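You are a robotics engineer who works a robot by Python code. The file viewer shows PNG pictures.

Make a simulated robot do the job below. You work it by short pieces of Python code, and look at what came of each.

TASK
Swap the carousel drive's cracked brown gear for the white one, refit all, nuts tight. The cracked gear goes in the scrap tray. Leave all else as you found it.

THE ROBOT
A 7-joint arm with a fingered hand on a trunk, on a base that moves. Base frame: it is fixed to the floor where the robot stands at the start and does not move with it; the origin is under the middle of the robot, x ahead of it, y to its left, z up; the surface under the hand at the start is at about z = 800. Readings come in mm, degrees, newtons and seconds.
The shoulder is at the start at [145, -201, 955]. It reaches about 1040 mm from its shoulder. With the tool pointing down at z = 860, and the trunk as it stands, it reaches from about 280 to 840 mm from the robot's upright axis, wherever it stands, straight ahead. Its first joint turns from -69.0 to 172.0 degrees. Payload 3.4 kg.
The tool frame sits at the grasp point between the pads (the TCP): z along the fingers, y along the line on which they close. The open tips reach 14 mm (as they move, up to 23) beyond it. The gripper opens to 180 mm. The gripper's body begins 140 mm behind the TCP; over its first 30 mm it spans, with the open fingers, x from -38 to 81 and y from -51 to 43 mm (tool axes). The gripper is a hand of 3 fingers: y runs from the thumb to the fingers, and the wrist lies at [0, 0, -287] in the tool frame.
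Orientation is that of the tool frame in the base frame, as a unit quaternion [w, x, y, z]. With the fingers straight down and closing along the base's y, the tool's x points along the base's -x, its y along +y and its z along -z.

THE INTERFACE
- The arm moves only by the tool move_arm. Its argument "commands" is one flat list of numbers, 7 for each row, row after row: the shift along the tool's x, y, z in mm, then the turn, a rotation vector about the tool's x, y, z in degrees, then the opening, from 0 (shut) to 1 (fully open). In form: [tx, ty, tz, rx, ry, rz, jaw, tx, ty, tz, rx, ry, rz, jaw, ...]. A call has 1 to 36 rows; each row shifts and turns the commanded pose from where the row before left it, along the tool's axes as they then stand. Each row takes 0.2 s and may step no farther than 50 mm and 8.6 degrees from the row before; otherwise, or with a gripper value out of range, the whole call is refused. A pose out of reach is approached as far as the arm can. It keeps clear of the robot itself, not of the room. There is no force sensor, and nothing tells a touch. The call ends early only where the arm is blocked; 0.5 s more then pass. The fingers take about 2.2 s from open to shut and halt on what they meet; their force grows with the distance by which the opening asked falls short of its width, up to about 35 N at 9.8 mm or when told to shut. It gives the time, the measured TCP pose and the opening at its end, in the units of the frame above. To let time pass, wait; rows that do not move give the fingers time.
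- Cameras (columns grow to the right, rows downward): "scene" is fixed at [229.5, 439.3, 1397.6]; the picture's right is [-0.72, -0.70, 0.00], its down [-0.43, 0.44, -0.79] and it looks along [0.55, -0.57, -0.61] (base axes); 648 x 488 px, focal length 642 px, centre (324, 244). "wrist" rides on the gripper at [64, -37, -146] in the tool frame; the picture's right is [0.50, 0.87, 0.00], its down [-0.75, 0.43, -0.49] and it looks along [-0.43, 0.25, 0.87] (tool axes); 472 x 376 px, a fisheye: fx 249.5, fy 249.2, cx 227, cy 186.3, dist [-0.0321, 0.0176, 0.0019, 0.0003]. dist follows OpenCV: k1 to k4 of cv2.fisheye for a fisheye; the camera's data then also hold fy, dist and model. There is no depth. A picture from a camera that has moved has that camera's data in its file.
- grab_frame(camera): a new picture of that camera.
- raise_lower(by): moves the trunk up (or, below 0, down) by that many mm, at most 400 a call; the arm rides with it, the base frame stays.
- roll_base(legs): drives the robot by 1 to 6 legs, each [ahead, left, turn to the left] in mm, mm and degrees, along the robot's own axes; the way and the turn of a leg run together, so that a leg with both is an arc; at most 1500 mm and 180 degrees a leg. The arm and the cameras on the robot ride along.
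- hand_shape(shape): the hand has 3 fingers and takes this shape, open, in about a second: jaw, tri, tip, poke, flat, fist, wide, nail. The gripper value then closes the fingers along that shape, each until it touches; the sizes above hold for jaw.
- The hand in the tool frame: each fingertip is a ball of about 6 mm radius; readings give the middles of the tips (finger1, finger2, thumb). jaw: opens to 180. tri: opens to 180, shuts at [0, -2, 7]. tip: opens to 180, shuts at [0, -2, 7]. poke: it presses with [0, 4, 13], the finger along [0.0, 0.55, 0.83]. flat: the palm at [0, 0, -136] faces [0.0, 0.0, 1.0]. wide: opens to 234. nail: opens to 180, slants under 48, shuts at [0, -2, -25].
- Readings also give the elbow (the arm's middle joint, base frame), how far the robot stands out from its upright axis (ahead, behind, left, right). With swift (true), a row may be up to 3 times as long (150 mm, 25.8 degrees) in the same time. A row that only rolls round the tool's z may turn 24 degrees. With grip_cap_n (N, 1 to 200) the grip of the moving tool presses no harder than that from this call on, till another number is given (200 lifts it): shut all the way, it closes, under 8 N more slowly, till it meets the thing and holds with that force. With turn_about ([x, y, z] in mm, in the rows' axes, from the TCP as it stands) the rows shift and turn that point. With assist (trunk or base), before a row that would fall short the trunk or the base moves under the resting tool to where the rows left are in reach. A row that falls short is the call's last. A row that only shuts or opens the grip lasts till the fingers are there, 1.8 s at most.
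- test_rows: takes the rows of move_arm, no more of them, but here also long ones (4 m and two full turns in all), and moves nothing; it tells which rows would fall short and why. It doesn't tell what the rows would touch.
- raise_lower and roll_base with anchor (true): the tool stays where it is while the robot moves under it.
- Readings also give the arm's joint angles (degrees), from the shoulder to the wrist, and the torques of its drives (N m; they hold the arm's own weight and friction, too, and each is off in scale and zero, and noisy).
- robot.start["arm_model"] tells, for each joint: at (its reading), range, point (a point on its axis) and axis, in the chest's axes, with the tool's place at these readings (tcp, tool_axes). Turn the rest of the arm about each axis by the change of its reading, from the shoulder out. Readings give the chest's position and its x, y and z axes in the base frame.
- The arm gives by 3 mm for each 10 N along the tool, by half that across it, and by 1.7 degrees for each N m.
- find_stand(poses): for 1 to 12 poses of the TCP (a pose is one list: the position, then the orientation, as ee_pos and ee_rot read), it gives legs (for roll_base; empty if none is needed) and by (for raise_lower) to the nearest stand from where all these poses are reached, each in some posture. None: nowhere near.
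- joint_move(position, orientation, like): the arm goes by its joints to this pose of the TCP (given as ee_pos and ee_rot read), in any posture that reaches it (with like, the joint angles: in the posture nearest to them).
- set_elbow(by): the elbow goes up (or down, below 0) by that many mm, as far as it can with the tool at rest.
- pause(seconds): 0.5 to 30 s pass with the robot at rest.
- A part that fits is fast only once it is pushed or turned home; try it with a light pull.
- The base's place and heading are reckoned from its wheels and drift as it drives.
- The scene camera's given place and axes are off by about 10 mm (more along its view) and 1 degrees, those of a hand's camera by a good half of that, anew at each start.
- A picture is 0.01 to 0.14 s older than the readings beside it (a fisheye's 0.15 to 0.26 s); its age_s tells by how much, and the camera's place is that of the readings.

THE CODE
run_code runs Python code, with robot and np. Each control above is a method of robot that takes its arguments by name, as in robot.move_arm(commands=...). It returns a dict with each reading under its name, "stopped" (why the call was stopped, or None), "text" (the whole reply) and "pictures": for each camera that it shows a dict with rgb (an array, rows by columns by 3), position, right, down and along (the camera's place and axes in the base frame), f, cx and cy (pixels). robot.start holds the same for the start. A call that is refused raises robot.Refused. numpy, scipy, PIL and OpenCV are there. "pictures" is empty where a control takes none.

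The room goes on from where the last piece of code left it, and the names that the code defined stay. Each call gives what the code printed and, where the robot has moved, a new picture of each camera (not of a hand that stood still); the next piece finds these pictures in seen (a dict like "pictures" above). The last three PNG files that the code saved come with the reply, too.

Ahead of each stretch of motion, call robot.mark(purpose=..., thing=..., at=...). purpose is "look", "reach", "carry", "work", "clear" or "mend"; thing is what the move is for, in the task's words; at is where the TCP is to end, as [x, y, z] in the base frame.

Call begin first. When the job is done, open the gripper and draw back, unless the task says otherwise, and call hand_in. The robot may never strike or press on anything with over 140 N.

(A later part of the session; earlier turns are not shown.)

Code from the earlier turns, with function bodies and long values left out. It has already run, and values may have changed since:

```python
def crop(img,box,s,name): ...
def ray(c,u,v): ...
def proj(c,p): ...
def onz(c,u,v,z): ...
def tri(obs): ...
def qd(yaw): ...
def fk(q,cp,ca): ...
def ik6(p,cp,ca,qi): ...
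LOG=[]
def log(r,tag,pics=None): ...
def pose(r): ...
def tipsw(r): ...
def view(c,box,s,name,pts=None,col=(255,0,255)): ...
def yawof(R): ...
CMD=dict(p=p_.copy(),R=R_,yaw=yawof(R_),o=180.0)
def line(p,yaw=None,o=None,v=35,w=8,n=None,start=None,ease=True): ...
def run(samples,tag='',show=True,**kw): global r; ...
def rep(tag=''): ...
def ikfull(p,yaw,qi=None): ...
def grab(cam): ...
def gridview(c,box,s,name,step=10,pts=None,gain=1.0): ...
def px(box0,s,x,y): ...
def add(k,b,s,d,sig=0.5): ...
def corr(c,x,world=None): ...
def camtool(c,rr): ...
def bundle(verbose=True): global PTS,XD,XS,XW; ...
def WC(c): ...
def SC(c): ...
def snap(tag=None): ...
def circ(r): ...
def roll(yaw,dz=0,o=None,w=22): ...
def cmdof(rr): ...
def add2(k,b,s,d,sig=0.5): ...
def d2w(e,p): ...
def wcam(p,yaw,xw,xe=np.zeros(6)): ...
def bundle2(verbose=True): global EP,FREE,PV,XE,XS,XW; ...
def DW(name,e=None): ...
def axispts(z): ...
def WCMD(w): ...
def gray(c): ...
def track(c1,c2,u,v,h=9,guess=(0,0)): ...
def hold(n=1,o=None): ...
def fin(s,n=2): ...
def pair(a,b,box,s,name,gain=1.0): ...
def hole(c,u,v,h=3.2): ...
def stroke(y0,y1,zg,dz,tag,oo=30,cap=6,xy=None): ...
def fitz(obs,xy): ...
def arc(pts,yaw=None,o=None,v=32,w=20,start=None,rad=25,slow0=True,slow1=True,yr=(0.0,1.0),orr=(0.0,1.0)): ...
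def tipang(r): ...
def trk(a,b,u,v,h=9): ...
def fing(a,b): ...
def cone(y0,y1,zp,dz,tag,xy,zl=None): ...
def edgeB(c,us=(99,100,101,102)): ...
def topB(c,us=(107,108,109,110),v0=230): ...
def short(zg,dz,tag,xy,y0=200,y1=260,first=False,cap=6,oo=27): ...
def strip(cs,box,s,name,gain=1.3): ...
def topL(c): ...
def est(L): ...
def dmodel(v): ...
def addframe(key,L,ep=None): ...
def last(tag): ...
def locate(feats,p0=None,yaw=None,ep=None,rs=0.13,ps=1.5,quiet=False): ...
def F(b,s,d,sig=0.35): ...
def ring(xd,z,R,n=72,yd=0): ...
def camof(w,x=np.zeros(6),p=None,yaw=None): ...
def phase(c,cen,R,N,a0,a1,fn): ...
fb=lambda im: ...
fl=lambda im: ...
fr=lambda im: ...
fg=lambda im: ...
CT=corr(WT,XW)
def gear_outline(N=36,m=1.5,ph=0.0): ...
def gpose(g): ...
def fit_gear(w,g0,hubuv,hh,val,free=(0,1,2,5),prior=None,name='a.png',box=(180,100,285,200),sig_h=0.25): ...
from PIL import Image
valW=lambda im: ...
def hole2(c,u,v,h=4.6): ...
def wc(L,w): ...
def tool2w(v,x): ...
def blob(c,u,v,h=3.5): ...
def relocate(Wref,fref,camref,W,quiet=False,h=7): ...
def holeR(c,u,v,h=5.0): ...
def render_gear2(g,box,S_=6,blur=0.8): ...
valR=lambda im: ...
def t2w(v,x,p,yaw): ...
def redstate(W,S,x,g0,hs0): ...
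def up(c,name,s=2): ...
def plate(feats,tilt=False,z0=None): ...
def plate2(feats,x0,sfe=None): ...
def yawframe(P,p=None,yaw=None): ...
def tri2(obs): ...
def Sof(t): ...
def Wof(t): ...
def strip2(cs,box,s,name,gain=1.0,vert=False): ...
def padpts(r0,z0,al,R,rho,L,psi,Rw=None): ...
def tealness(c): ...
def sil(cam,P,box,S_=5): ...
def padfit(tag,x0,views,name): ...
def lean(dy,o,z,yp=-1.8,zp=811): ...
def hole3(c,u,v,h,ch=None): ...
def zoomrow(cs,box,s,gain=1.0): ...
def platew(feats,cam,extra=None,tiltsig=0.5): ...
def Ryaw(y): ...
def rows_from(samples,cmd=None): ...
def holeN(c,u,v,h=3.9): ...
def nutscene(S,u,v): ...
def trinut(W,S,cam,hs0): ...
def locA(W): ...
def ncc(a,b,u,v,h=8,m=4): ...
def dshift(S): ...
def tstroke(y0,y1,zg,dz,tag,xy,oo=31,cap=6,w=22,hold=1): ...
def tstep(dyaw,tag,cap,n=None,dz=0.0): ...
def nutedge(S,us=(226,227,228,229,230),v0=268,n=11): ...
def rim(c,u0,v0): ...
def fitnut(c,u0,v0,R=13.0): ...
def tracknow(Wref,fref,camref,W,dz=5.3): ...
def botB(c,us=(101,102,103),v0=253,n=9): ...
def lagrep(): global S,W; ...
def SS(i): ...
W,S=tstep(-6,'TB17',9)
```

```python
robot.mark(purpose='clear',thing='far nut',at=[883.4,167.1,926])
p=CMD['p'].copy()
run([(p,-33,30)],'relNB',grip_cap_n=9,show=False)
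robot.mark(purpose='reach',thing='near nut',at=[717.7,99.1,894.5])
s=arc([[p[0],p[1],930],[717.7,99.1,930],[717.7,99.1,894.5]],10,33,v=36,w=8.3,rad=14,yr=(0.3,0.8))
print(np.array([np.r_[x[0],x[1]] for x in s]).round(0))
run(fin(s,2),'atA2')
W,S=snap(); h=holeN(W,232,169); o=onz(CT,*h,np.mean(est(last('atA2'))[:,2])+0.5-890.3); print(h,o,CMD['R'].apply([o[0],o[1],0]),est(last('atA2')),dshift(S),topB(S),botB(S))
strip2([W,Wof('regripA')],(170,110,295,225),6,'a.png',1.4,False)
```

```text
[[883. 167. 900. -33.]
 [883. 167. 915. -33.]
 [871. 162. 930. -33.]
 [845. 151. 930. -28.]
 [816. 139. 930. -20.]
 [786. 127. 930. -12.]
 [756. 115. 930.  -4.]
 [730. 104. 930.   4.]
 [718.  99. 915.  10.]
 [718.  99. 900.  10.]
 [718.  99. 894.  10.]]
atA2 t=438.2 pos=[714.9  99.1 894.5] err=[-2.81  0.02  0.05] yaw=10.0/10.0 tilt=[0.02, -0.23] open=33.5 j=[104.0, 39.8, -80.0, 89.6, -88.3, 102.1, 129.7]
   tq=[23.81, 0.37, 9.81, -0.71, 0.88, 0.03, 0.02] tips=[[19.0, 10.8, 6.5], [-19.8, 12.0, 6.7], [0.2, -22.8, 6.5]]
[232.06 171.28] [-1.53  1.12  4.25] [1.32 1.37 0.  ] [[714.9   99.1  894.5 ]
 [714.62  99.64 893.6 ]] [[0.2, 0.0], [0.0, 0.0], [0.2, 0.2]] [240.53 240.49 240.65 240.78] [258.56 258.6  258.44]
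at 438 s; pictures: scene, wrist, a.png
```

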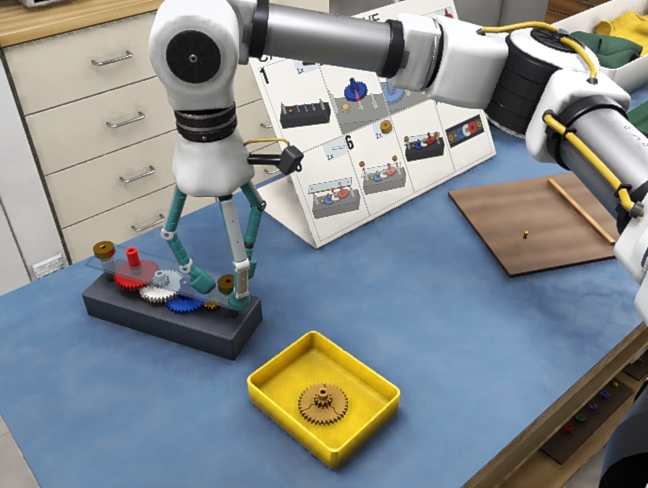

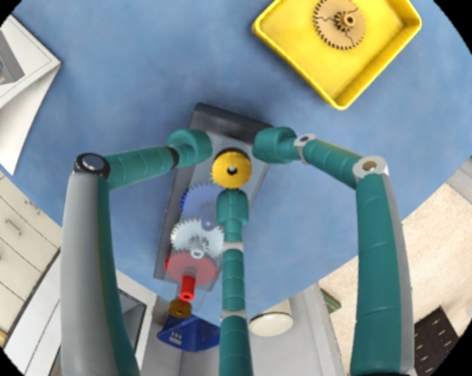

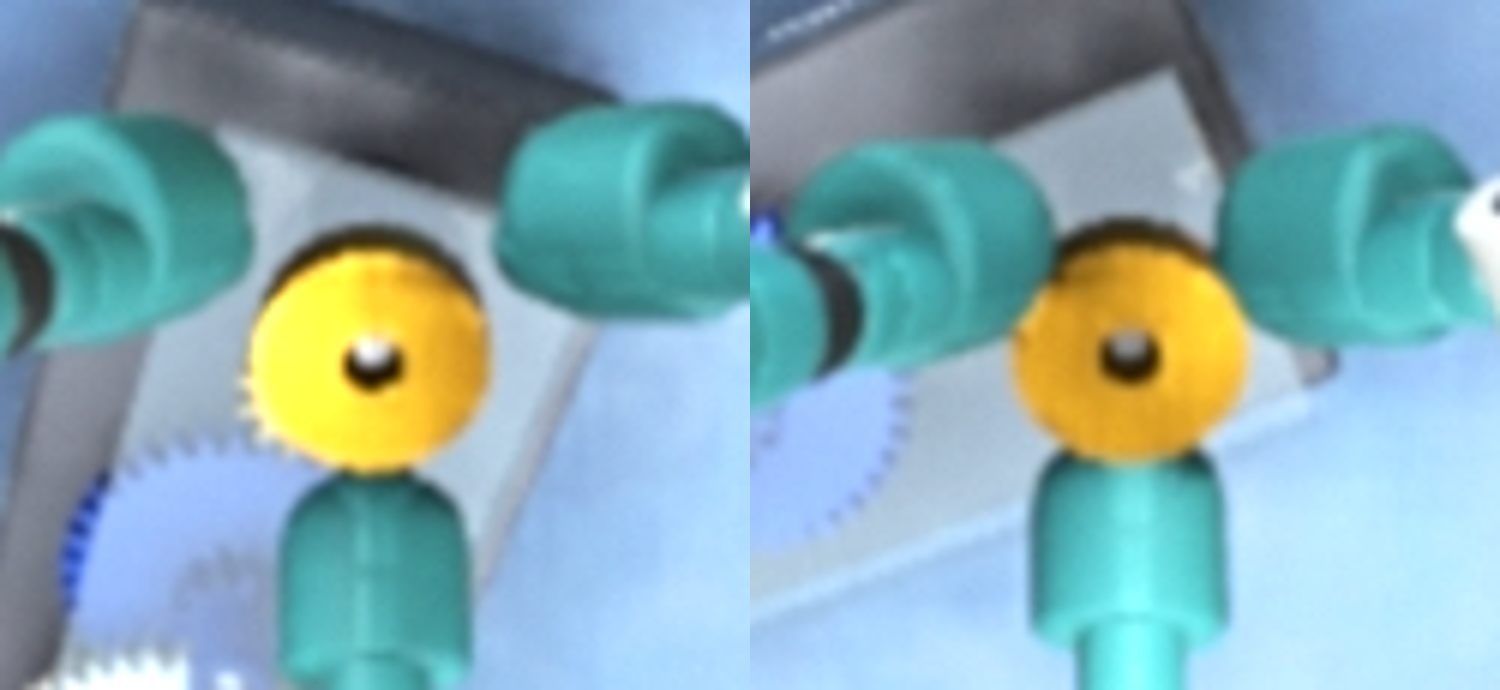

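```python
o=onz(CT,231.5,169.4,4.2)-onz(CT,231.8,168.4,4.2); d=CMD['R'].apply(o); print(d)
q=CMD['p']+[d[0]+0.2,d[1],0]; q[2]=894.4
robot.mark(purpose='work',thing='near nut',at=[float(x) for x in q])
s=[(q,10,33),(q,10,0),(q,10,0)]; s+=line(q,-4,0,n=2,start=s[-1],ease=False)
run(fin(s,2),'TA11',grip_cap_n=9); lagrep()
strip2([Wof('atA2'),W],(170,110,295,225),6,'a.png',1.2,False)
```

```text
[0.68 0.32 0.  ]
TA11 t=440.4 pos=[717.7 100.7 893.7] err=[-0.86  1.27 -0.65] yaw=-3.8/-4.0 tilt=[-0.23, 0.01] open=23.5 j=[104.5, 39.8, -80.8, 89.1, -87.7, 101.5, 143.2]
   tq=[24.45, 0.03, 10.28, 0.37, 1.87, 0.71, 0.17] tips=[[15.5, 6.0, 7.7], [-13.5, 7.9, 6.3], [-0.2, -15.7, 5.8]]
   hole [233.73 168.75] lag [-8.8 -0.3 -0.7] circ [ 0.56  0.28 16.  ] drive [[0.2, 0.0], [0.0, 0.0], [0.2, 0.2]] top [240.5  240.52 240.6  240.78] bot [258.57 258.58 258.41]
at 440 s; pictures: scene, wrist, a.png
```

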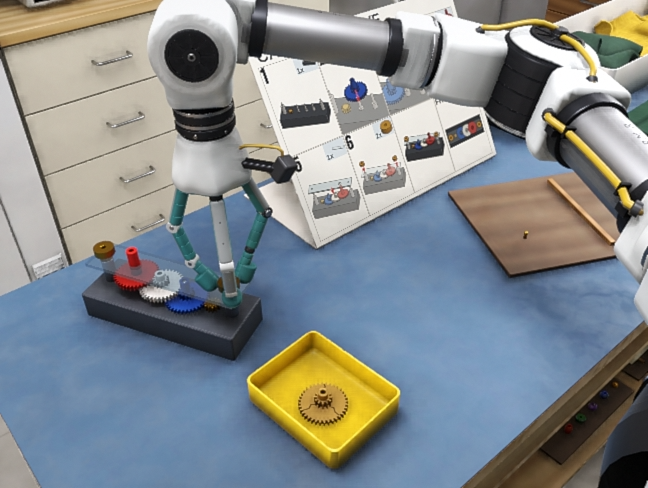

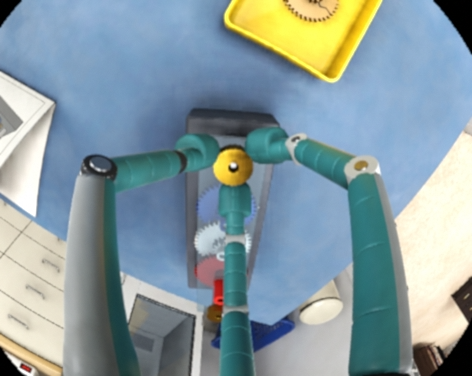

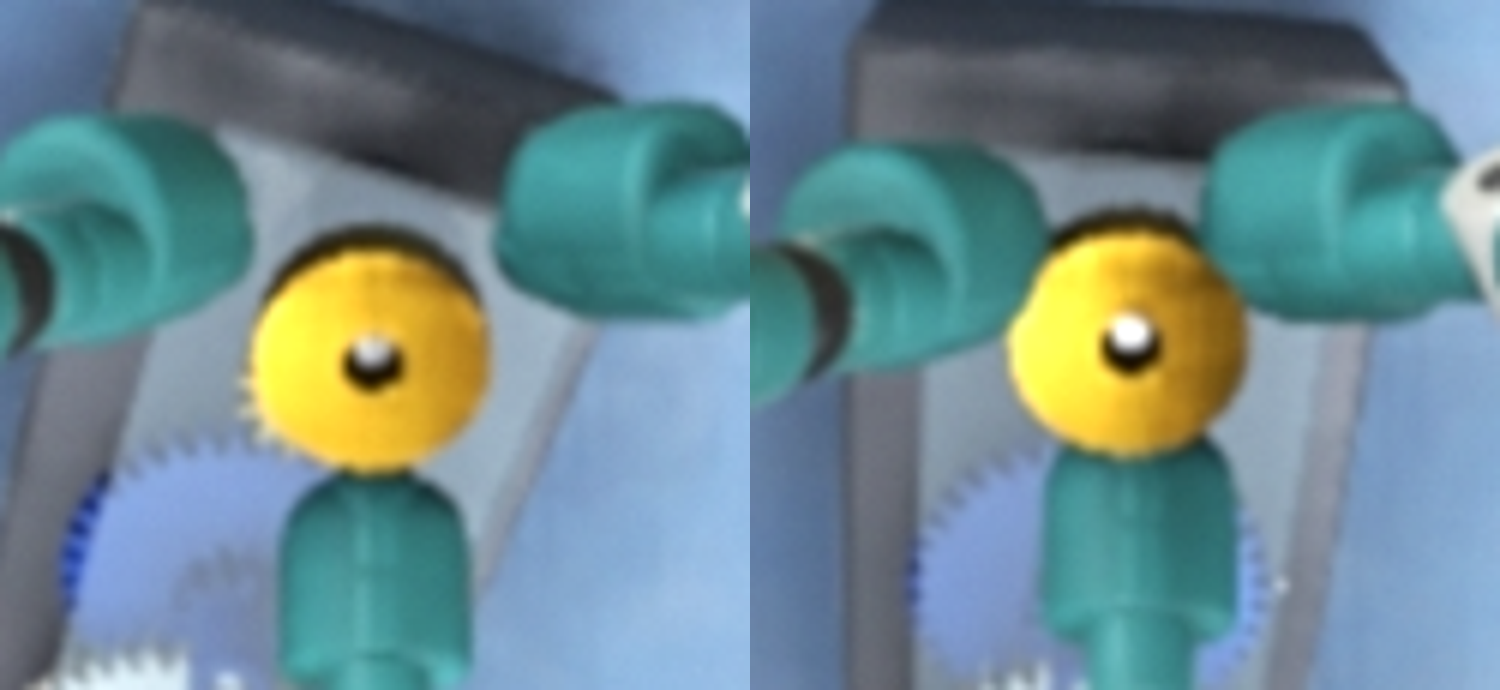

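```python
o=onz(CT,233.3,167.1,4.2)-onz(CT,231.8,168.4,4.2); d=CMD['R'].apply(o); print(d)
q=CMD['p']+[0.6*d[0],0.6*d[1],0]
robot.mark(purpose='work',thing='near nut',at=[float(x) for x in q])
run(fin([(q,-12,0)],2),'TA12',grip_cap_n=9); lagrep()
strip2([Wof('TA11'),W],(170,110,295,225),6,'a.png',1.2,False)
```

```text
[-1.28  0.46 -0.  ]
TA12 t=441.1 pos=[717.1 100.4 892.9] err=[-0.68  0.71 -1.45] yaw=-11.7/-12.0 tilt=[0.09, -0.24] open=23.5 j=[104.5, 39.8, -80.8, 89.4, -88.1, 101.6, 151.3]
   tq=[25.21, -1.87, 10.47, 0.18, 1.81, -0.02, 0.18] tips=[[15.5, 6.0, 7.7], [-13.5, 7.9, 6.3], [-0.2, -15.7, 5.8]]
   hole [235.13 169.13] lag [-8.8 -0.3 -0.7] circ [ 0.56  0.28 16.  ] drive [[0.0, 0.0], [0.0, 0.0], [0.2, 0.2]] top [240.53 240.5  240.61 240.78] bot [258.63 258.54 258.4 ]
at 441 s; pictures: scene, wrist, a.png
```

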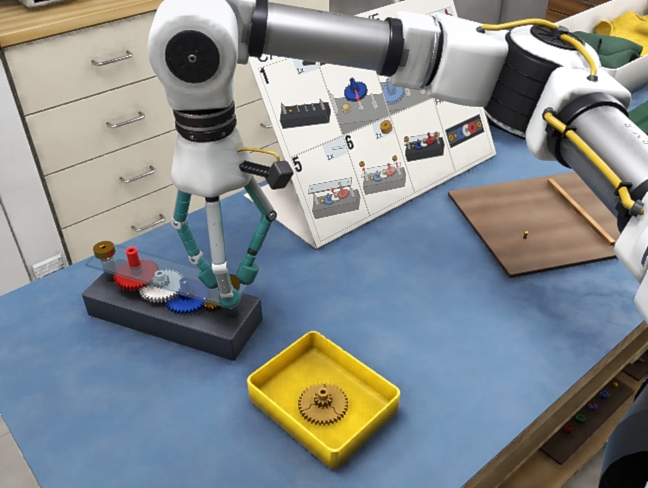

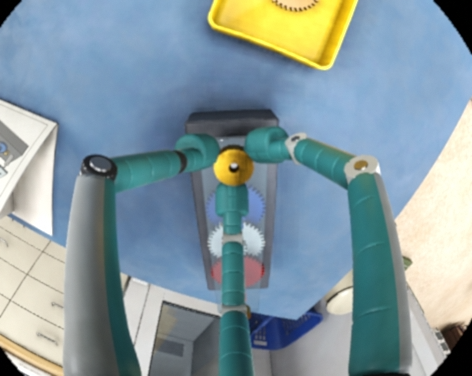

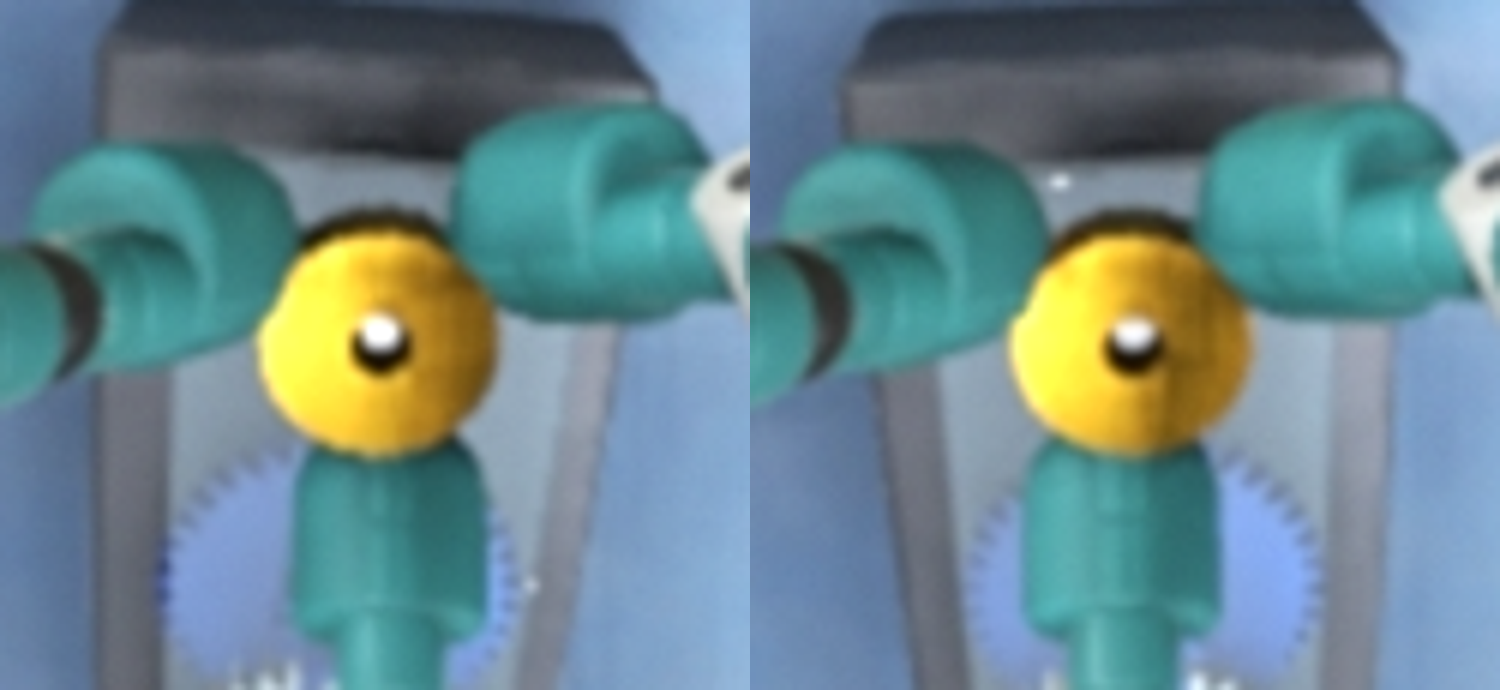

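```python
W,S=tstep(-10,'TA13',9)
strip2([Wof('TA12'),W],(170,110,295,225),6,'a.png',1.2,False)
strip2([Sof('TA11'),Sof('TA12'),S],(205,265,255,305),10,'b.png',1.6,False)
```

```text
TA13 t=442.0 pos=[714.4  99.5 893.2] err=[-3.38 -0.19 -1.15] yaw=-21.9/-22.0 tilt=[-0.09, -0.45] open=23.6 j=[104.5, 39.7, -80.8, 89.5, -88.0, 101.7, 161.7]
   tq=[25.3, -1.3, 11.02, -1.1, 1.05, -0.52, 0.1] tips=[[14.4, 5.0, 6.7], [-14.1, 9.3, 7.0], [-0.2, -15.7, 5.8]]
   hole [231.59 170.84] lag [-10.9  -3.4  -0.7] circ [-0.89  0.28 16.  ] drive [[0.0, 0.2], [0.0, 0.0], [0.2, 0.2]]
at 442 s; pictures: scene, wrist, a.png, b.png
```

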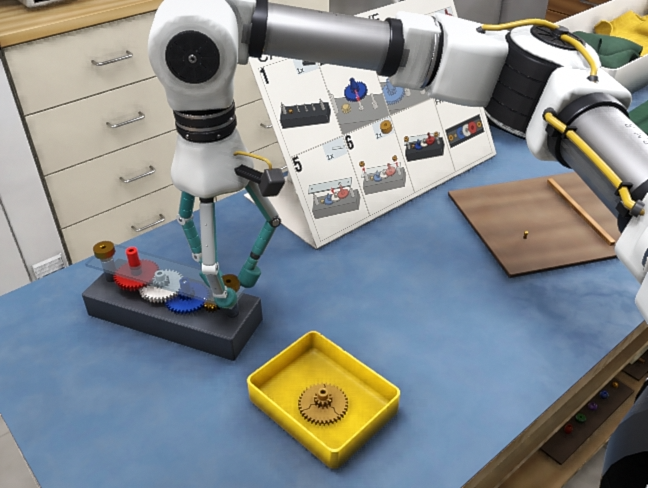

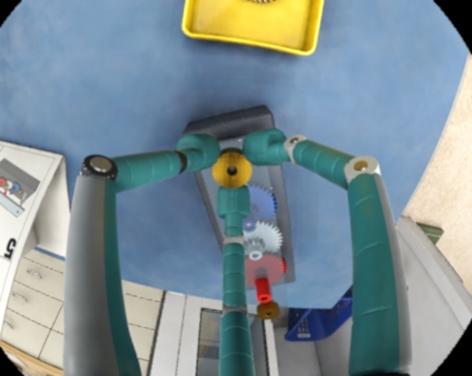

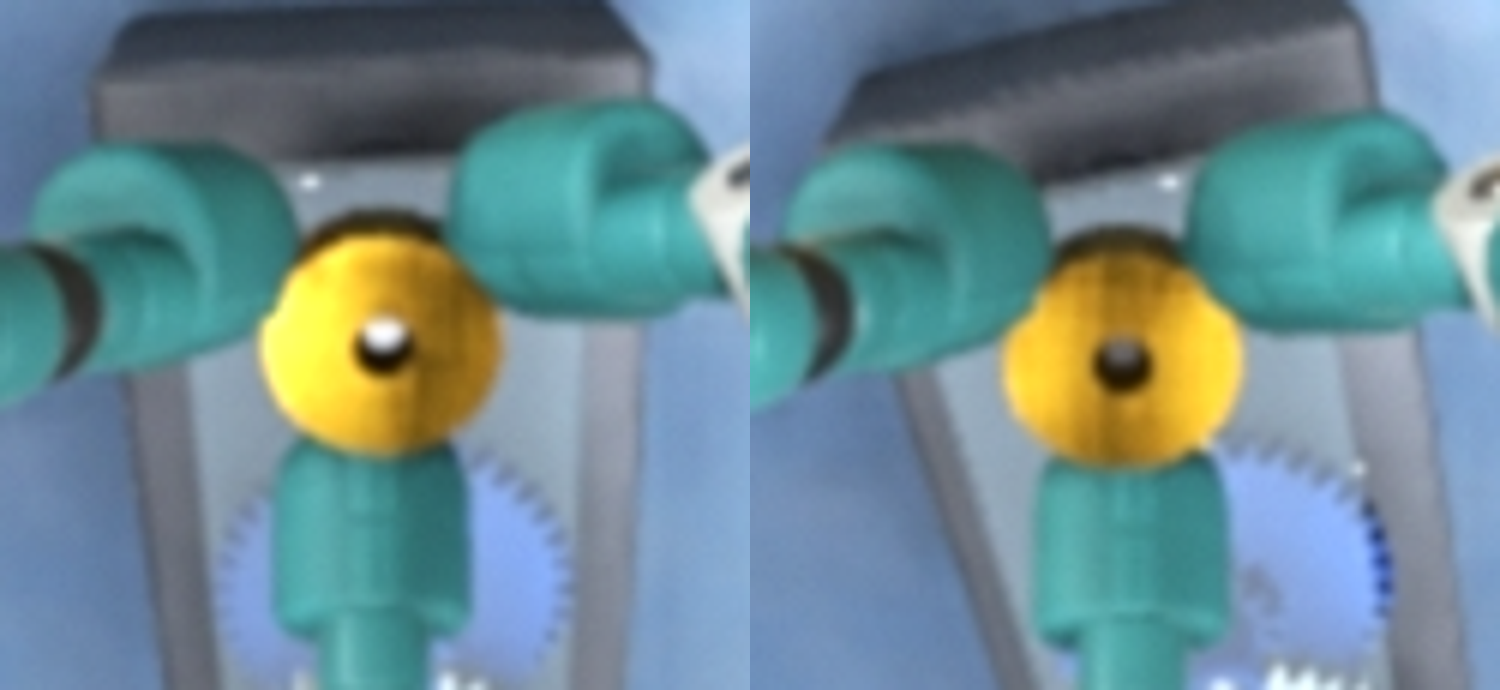

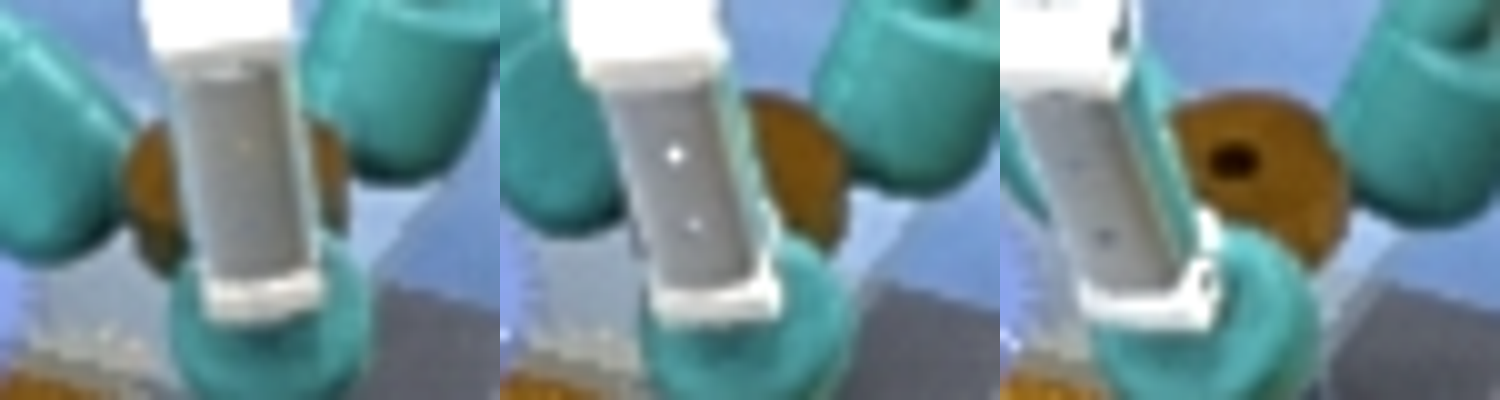

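```python
p=CMD['p'].copy(); q=np.array([718.0,99.4,894.8])
robot.mark(purpose='mend',thing='near nut',at=[float(x) for x in q])
s=[(p,CMD['yaw'],30)]; s+=line(q,24,30,n=2,start=s[-1],ease=False)
run(fin(s,2),'atA3',grip_cap_n=9); lagrep()
print(fitnut(W,231.5,169))
strip2([W,Wof('atB')],(170,110,295,225),6,'a.png',1.2,False)
```

```text
atA3 t=443.9 pos=[716.3 100.2 894.5] err=[-1.73  0.78 -0.25] yaw=24.1/24.0 tilt=[-0.09, -0.14] open=29.9 j=[103.7, 39.7, -79.6, 89.2, -88.4, 102.2, 115.4]
   tq=[24.36, 0.19, 9.94, -0.37, 0.8, 0.05, -0.04] tips=[[18.0, 9.9, 6.0], [-17.7, 10.9, 8.7], [0.2, -20.8, 6.9]]
   hole [232.59 168.77] lag [-1.2 -1.6  0.6] circ [-0.14 -0.09 20.71] drive [[0.0, 0.0], [0.0, 0.0], [0.2, 0.2]] top [240.46 240.45 240.63 240.78] bot [258.39 258.39 258.43]
(array([ 0.7 , -0.14,  4.88]), array([-2.7,  2.3]), np.float64(0.2))
at 444 s; pictures: scene, wrist, a.png
```

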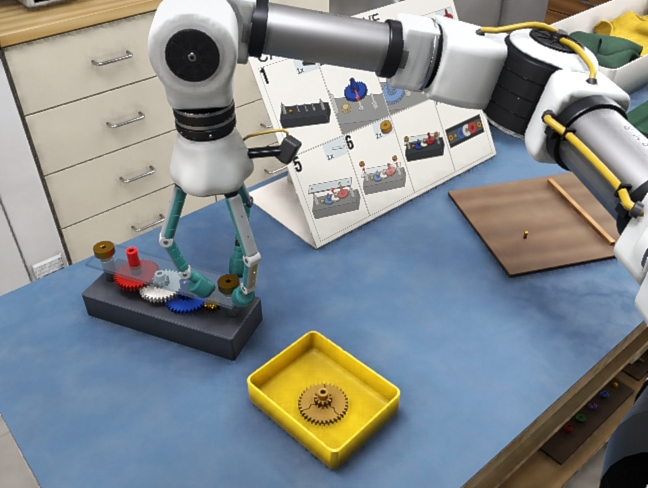

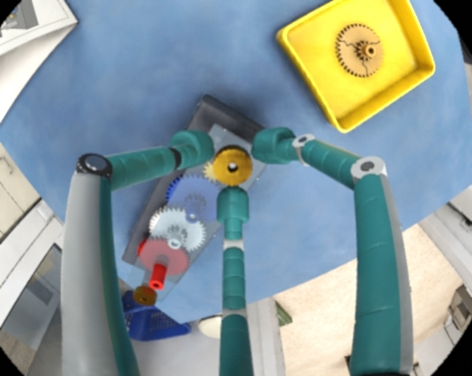

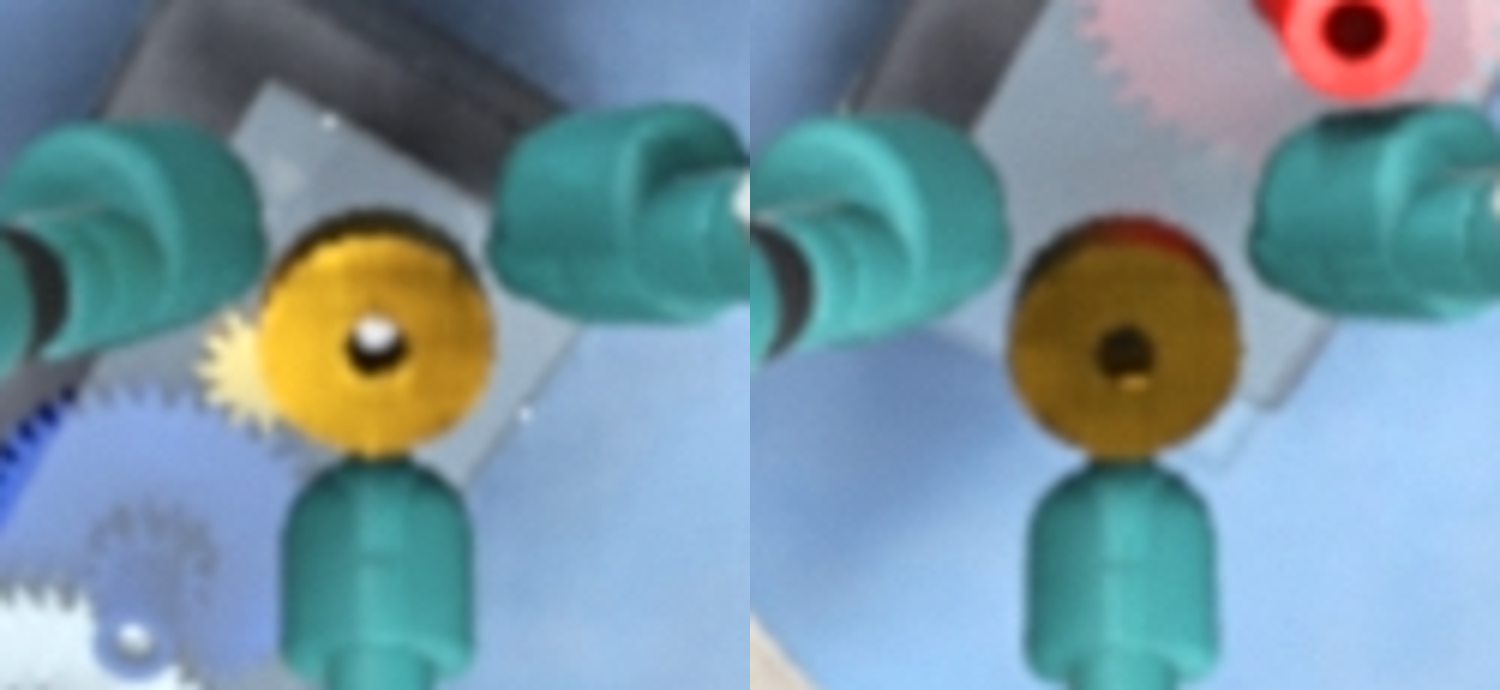

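```python
q=CMD['p'].copy()
robot.mark(purpose='work',thing='near nut',at=[float(x) for x in q])
s=[(q,24,0),(q,24,0)]; s+=line(q,10,0,n=2,start=s[-1],ease=False)
run(fin(s,2),'TA14',grip_cap_n=9); lagrep()
strip2([Wof('atA3'),W],(170,110,295,225),6,'a.png',1.2,False)
strip2([Sof('atA3'),S],(205,265,255,305),10,'b.png',1.6,False)
```

```text
TA14 t=445.9 pos=[715.9  99.3 894. ] err=[-2.13 -0.12 -0.75] yaw=10.1/10.0 tilt=[-0.11, -0.01] open=19.9 j=[104.2, 39.8, -80.7, 89.1, -87.9, 101.5, 129.4]
   tq=[24.26, -0.98, 9.85, -0.29, 1.37, 0.23, 0.07] tips=[[15.0, 8.1, 6.8], [-12.1, 9.8, 7.8], [-0.2, -15.8, 7.2]]
   hole [232.55 169.21] lag [-1.6 -9.  -0.7] circ [ 0.91  0.28 16.12] drive [[0.2, 0.0], [0.0, 0.0], [0.2, 0.2]] top [240.5  240.53 240.68 240.75] bot [258.62 258.54 258.43]
at 446 s; pictures: scene, wrist, a.png, b.png
```

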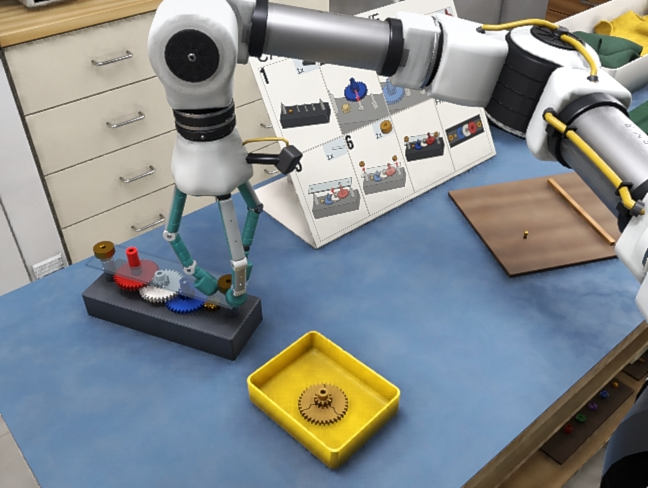

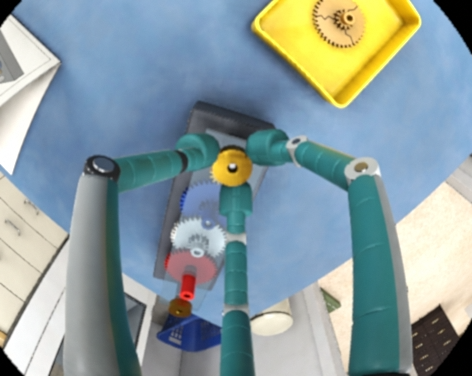

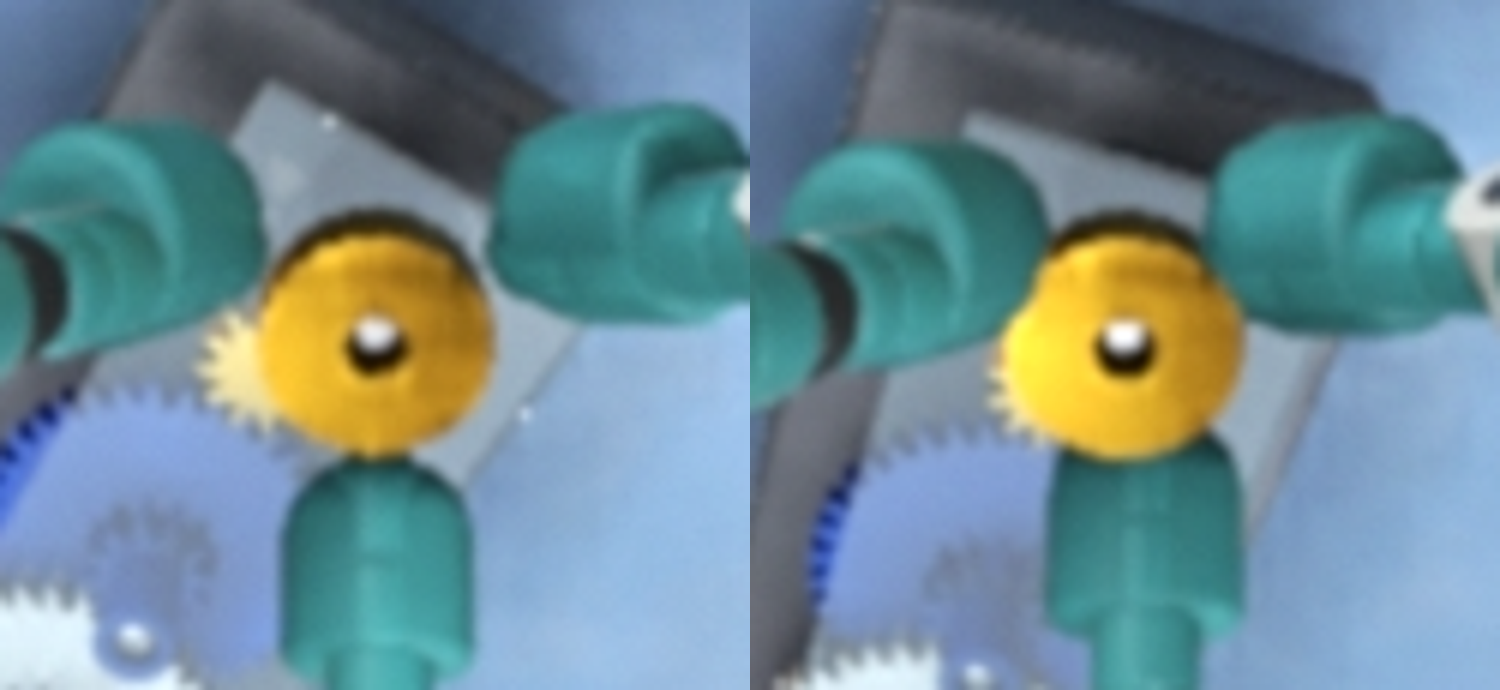

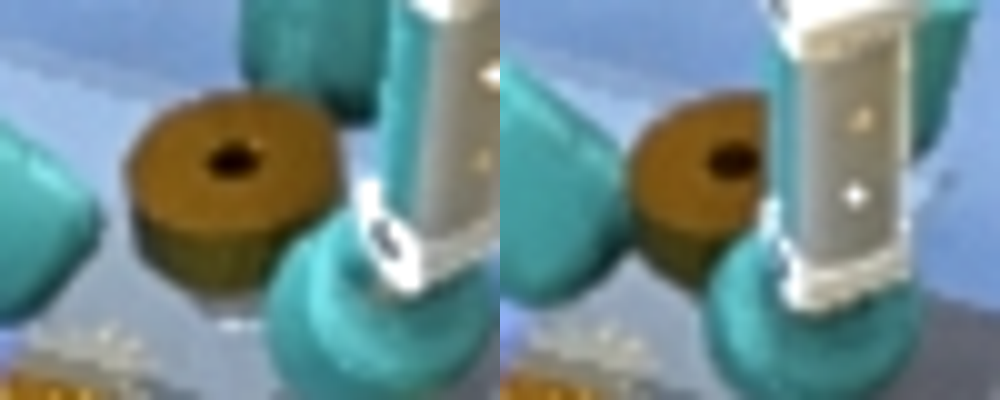

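```python
W,S=tstep(-10,'TA15',9)
strip2([Wof('TA14'),W],(170,110,295,225),6,'a.png',1.2,False)
```

```text
TA15 t=446.9 pos=[716.2  99.3 894.3] err=[-1.83 -0.12 -0.45] yaw=0.3/0.0 tilt=[0.11, -0.11] open=19.7 j=[104.3, 39.8, -80.7, 89.3, -88.1, 101.6, 139.3]
   tq=[25.45, 1.03, 9.95, -0.29, 1.19, 0.67, 0.26] tips=[[14.0, 8.3, 7.1], [-11.0, 9.6, 7.4], [-0.2, -15.8, 7.2]]
   hole [233.12 168.51] lag [  0.7 -11.1  -0.7] circ [ 1.02 -0.29 15.56] drive [[0.2, 0.0], [0.0, 0.0], [0.2, 0.2]]
at 447 s; pictures: scene, wrist, a.png
```

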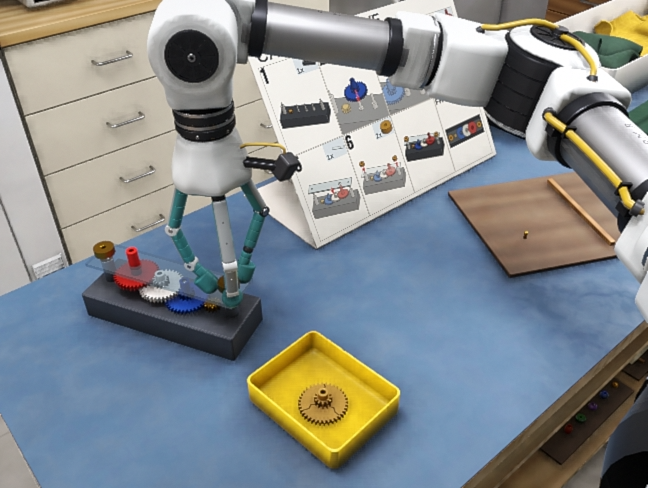

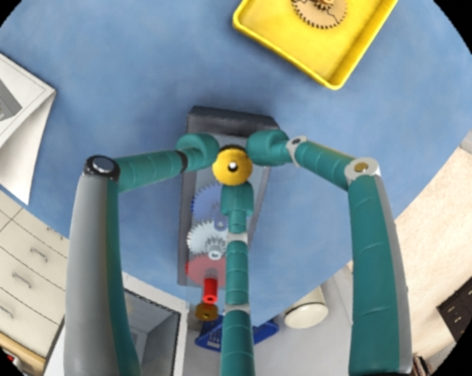

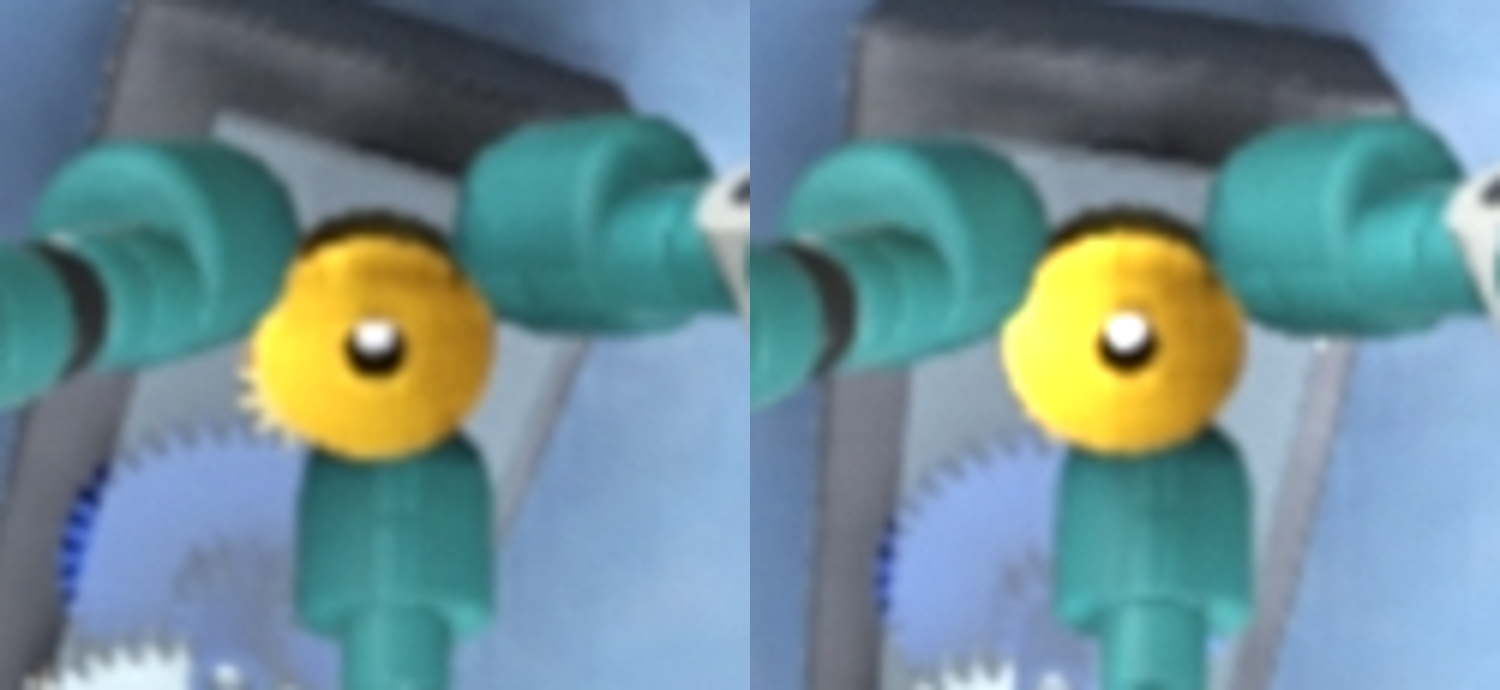

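```python
p=CMD['p'].copy()
robot.mark(purpose='clear',thing='near nut',at=[650,90,1000])
s=[(p,2,36)]
s+=arc([[p[0],p[1],960],[650,90,1000]],10,110,v=36,w=8,rad=30,start=s[-1],orr=(0.4,1.0))
run(fin(s,2),'back',grip_cap_n=9)
W,S=snap(); print(dshift(S),topB(S),botB(S),hole(S,228,280.7))
up(W,'w.png',2)
strip2([SS(0) if SS(0) is not None else robot.start['pictures']['scene'],S],(60,215,290,375),5,'a.png',1.15,True)
```

```text
back t=449.3 pos=[ 649.5   89.6 1001.1] err=[-0.46 -0.41  1.1 ] yaw=10.2/10.0 tilt=[0.03, -0.34] open=110.6 j=[121.9, 43.9, -88.2, 96.8, -73.3, 104.4, 134.7]
   tq=[21.08, -3.02, 9.28, -2.74, 0.9, 0.12, 0.0] tips=[[52.8, 30.8, 6.5], [-52.4, 31.1, 8.1], [0.2, -60.9, 7.2]]
[[0.0, 0.0], [0.0, 0.0], [0.2, 0.2]] [240.45 240.49 240.64 240.75] [258.41 258.39 258.44] [227.85 280.65]
at 449 s; pictures: scene, wrist, w.png, a.png
```

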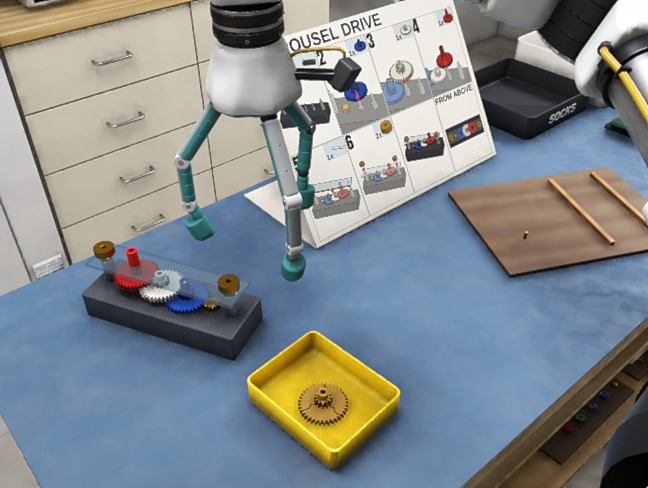

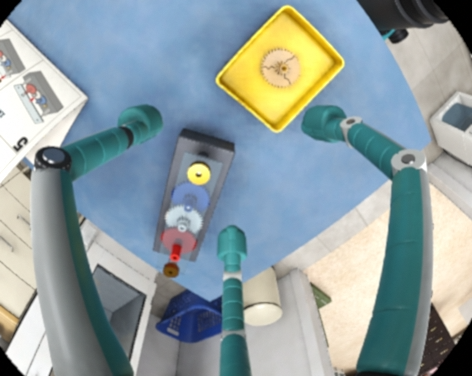

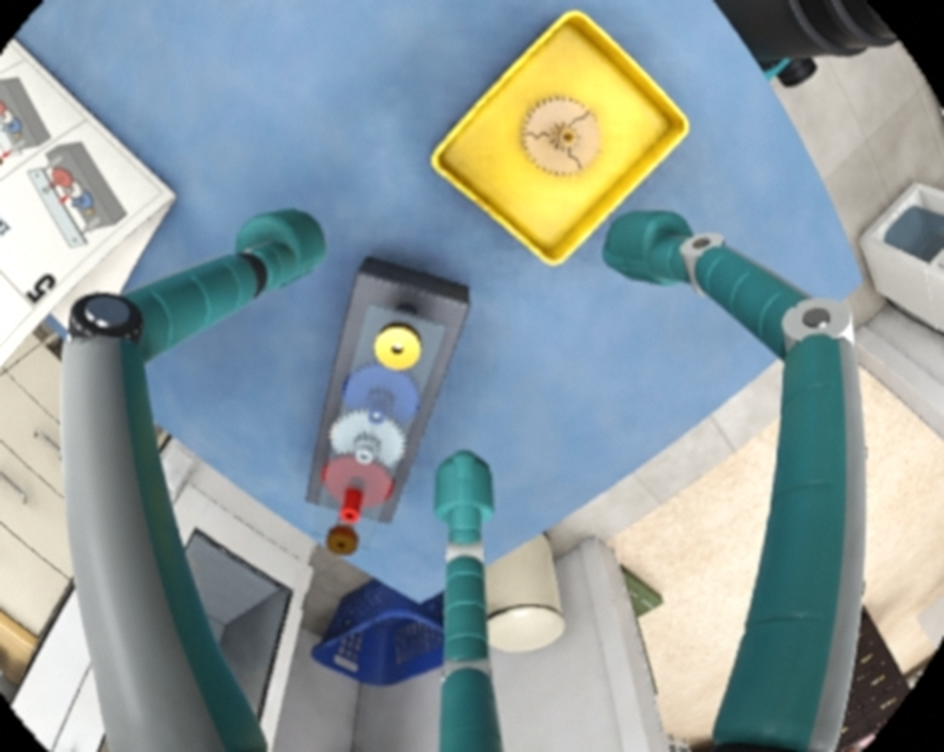

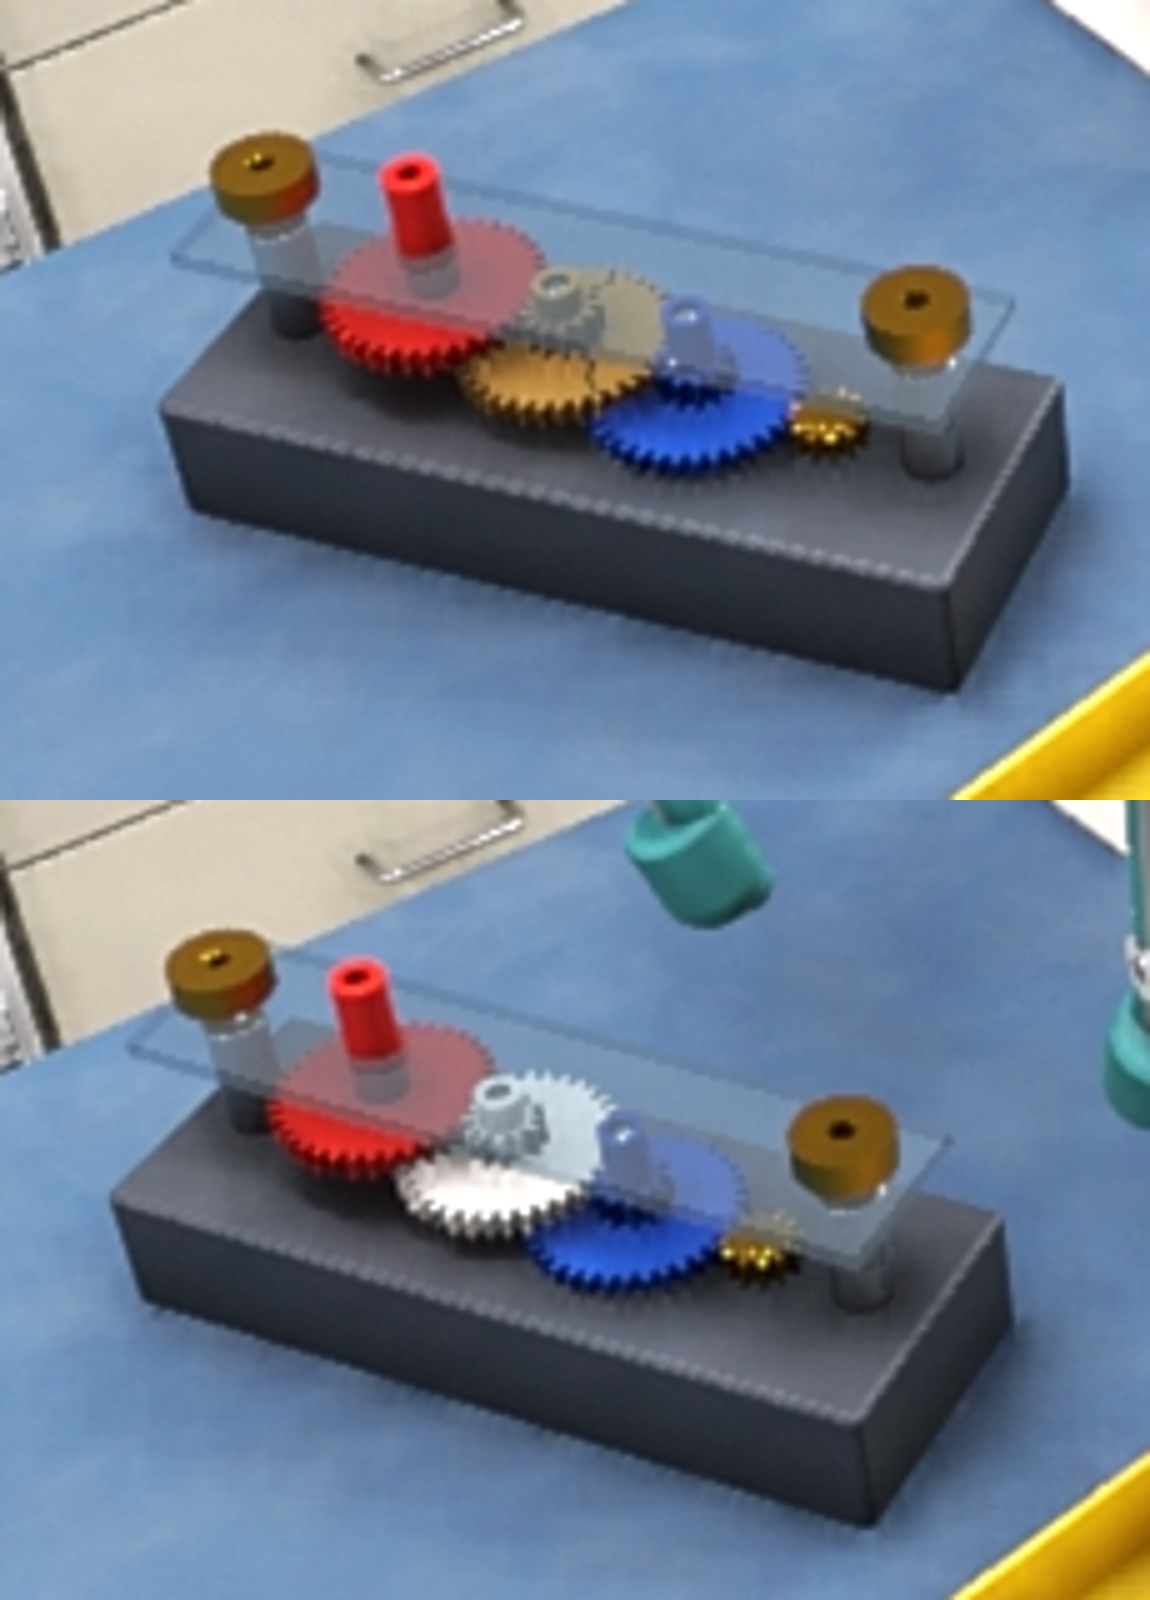

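```python
S0=robot.start['pictures']['scene']
Image.fromarray(np.hstack([np.asarray(S0['rgb']),np.asarray(S['rgb'])])).resize((1944,732),Image.BICUBIC).save('a.png')
Ss=[np.asarray(robot.grab_frame(camera='scene')['pictures']['scene']['rgb'],float) for _ in range(5)]
Sm=dict(S); Sm['rgb']=np.mean(Ss,0).astype(np.uint8)
ref=Sof('parkA')
strip2([ref,Sm],(78,232,258,322),8,'b.png',1.2,True)
for nm,(u,v,h) in dict(nutB=(104,248,8),hub=(131,253,6),redrim=(128,286,7),bluerim=(182,309,7),coverfar=(88,264,5),base=(234,353,8),white=(160,273,4)).items():
    print(nm,ncc(ref,Sm,u,v,h,3))
a=onz(SC(S),*hole(S0,243,274.6),890.3); b=onz(SC(S),*hole(S,228,280.7),890.3); print('near end moved',b-a)
```

```text
nutB [0.2, 0.0]
hub [-0.2, 0.0]
redrim [1.2, 0.0]
bluerim [0.7, 0.2]
coverfar [0.8, -0.3]
base [-0.2, 0.2]
white [0.0, 0.2]
near end moved [ 4.54 19.36  0.  ]
at 449 s; pictures: a.png, b.png
```

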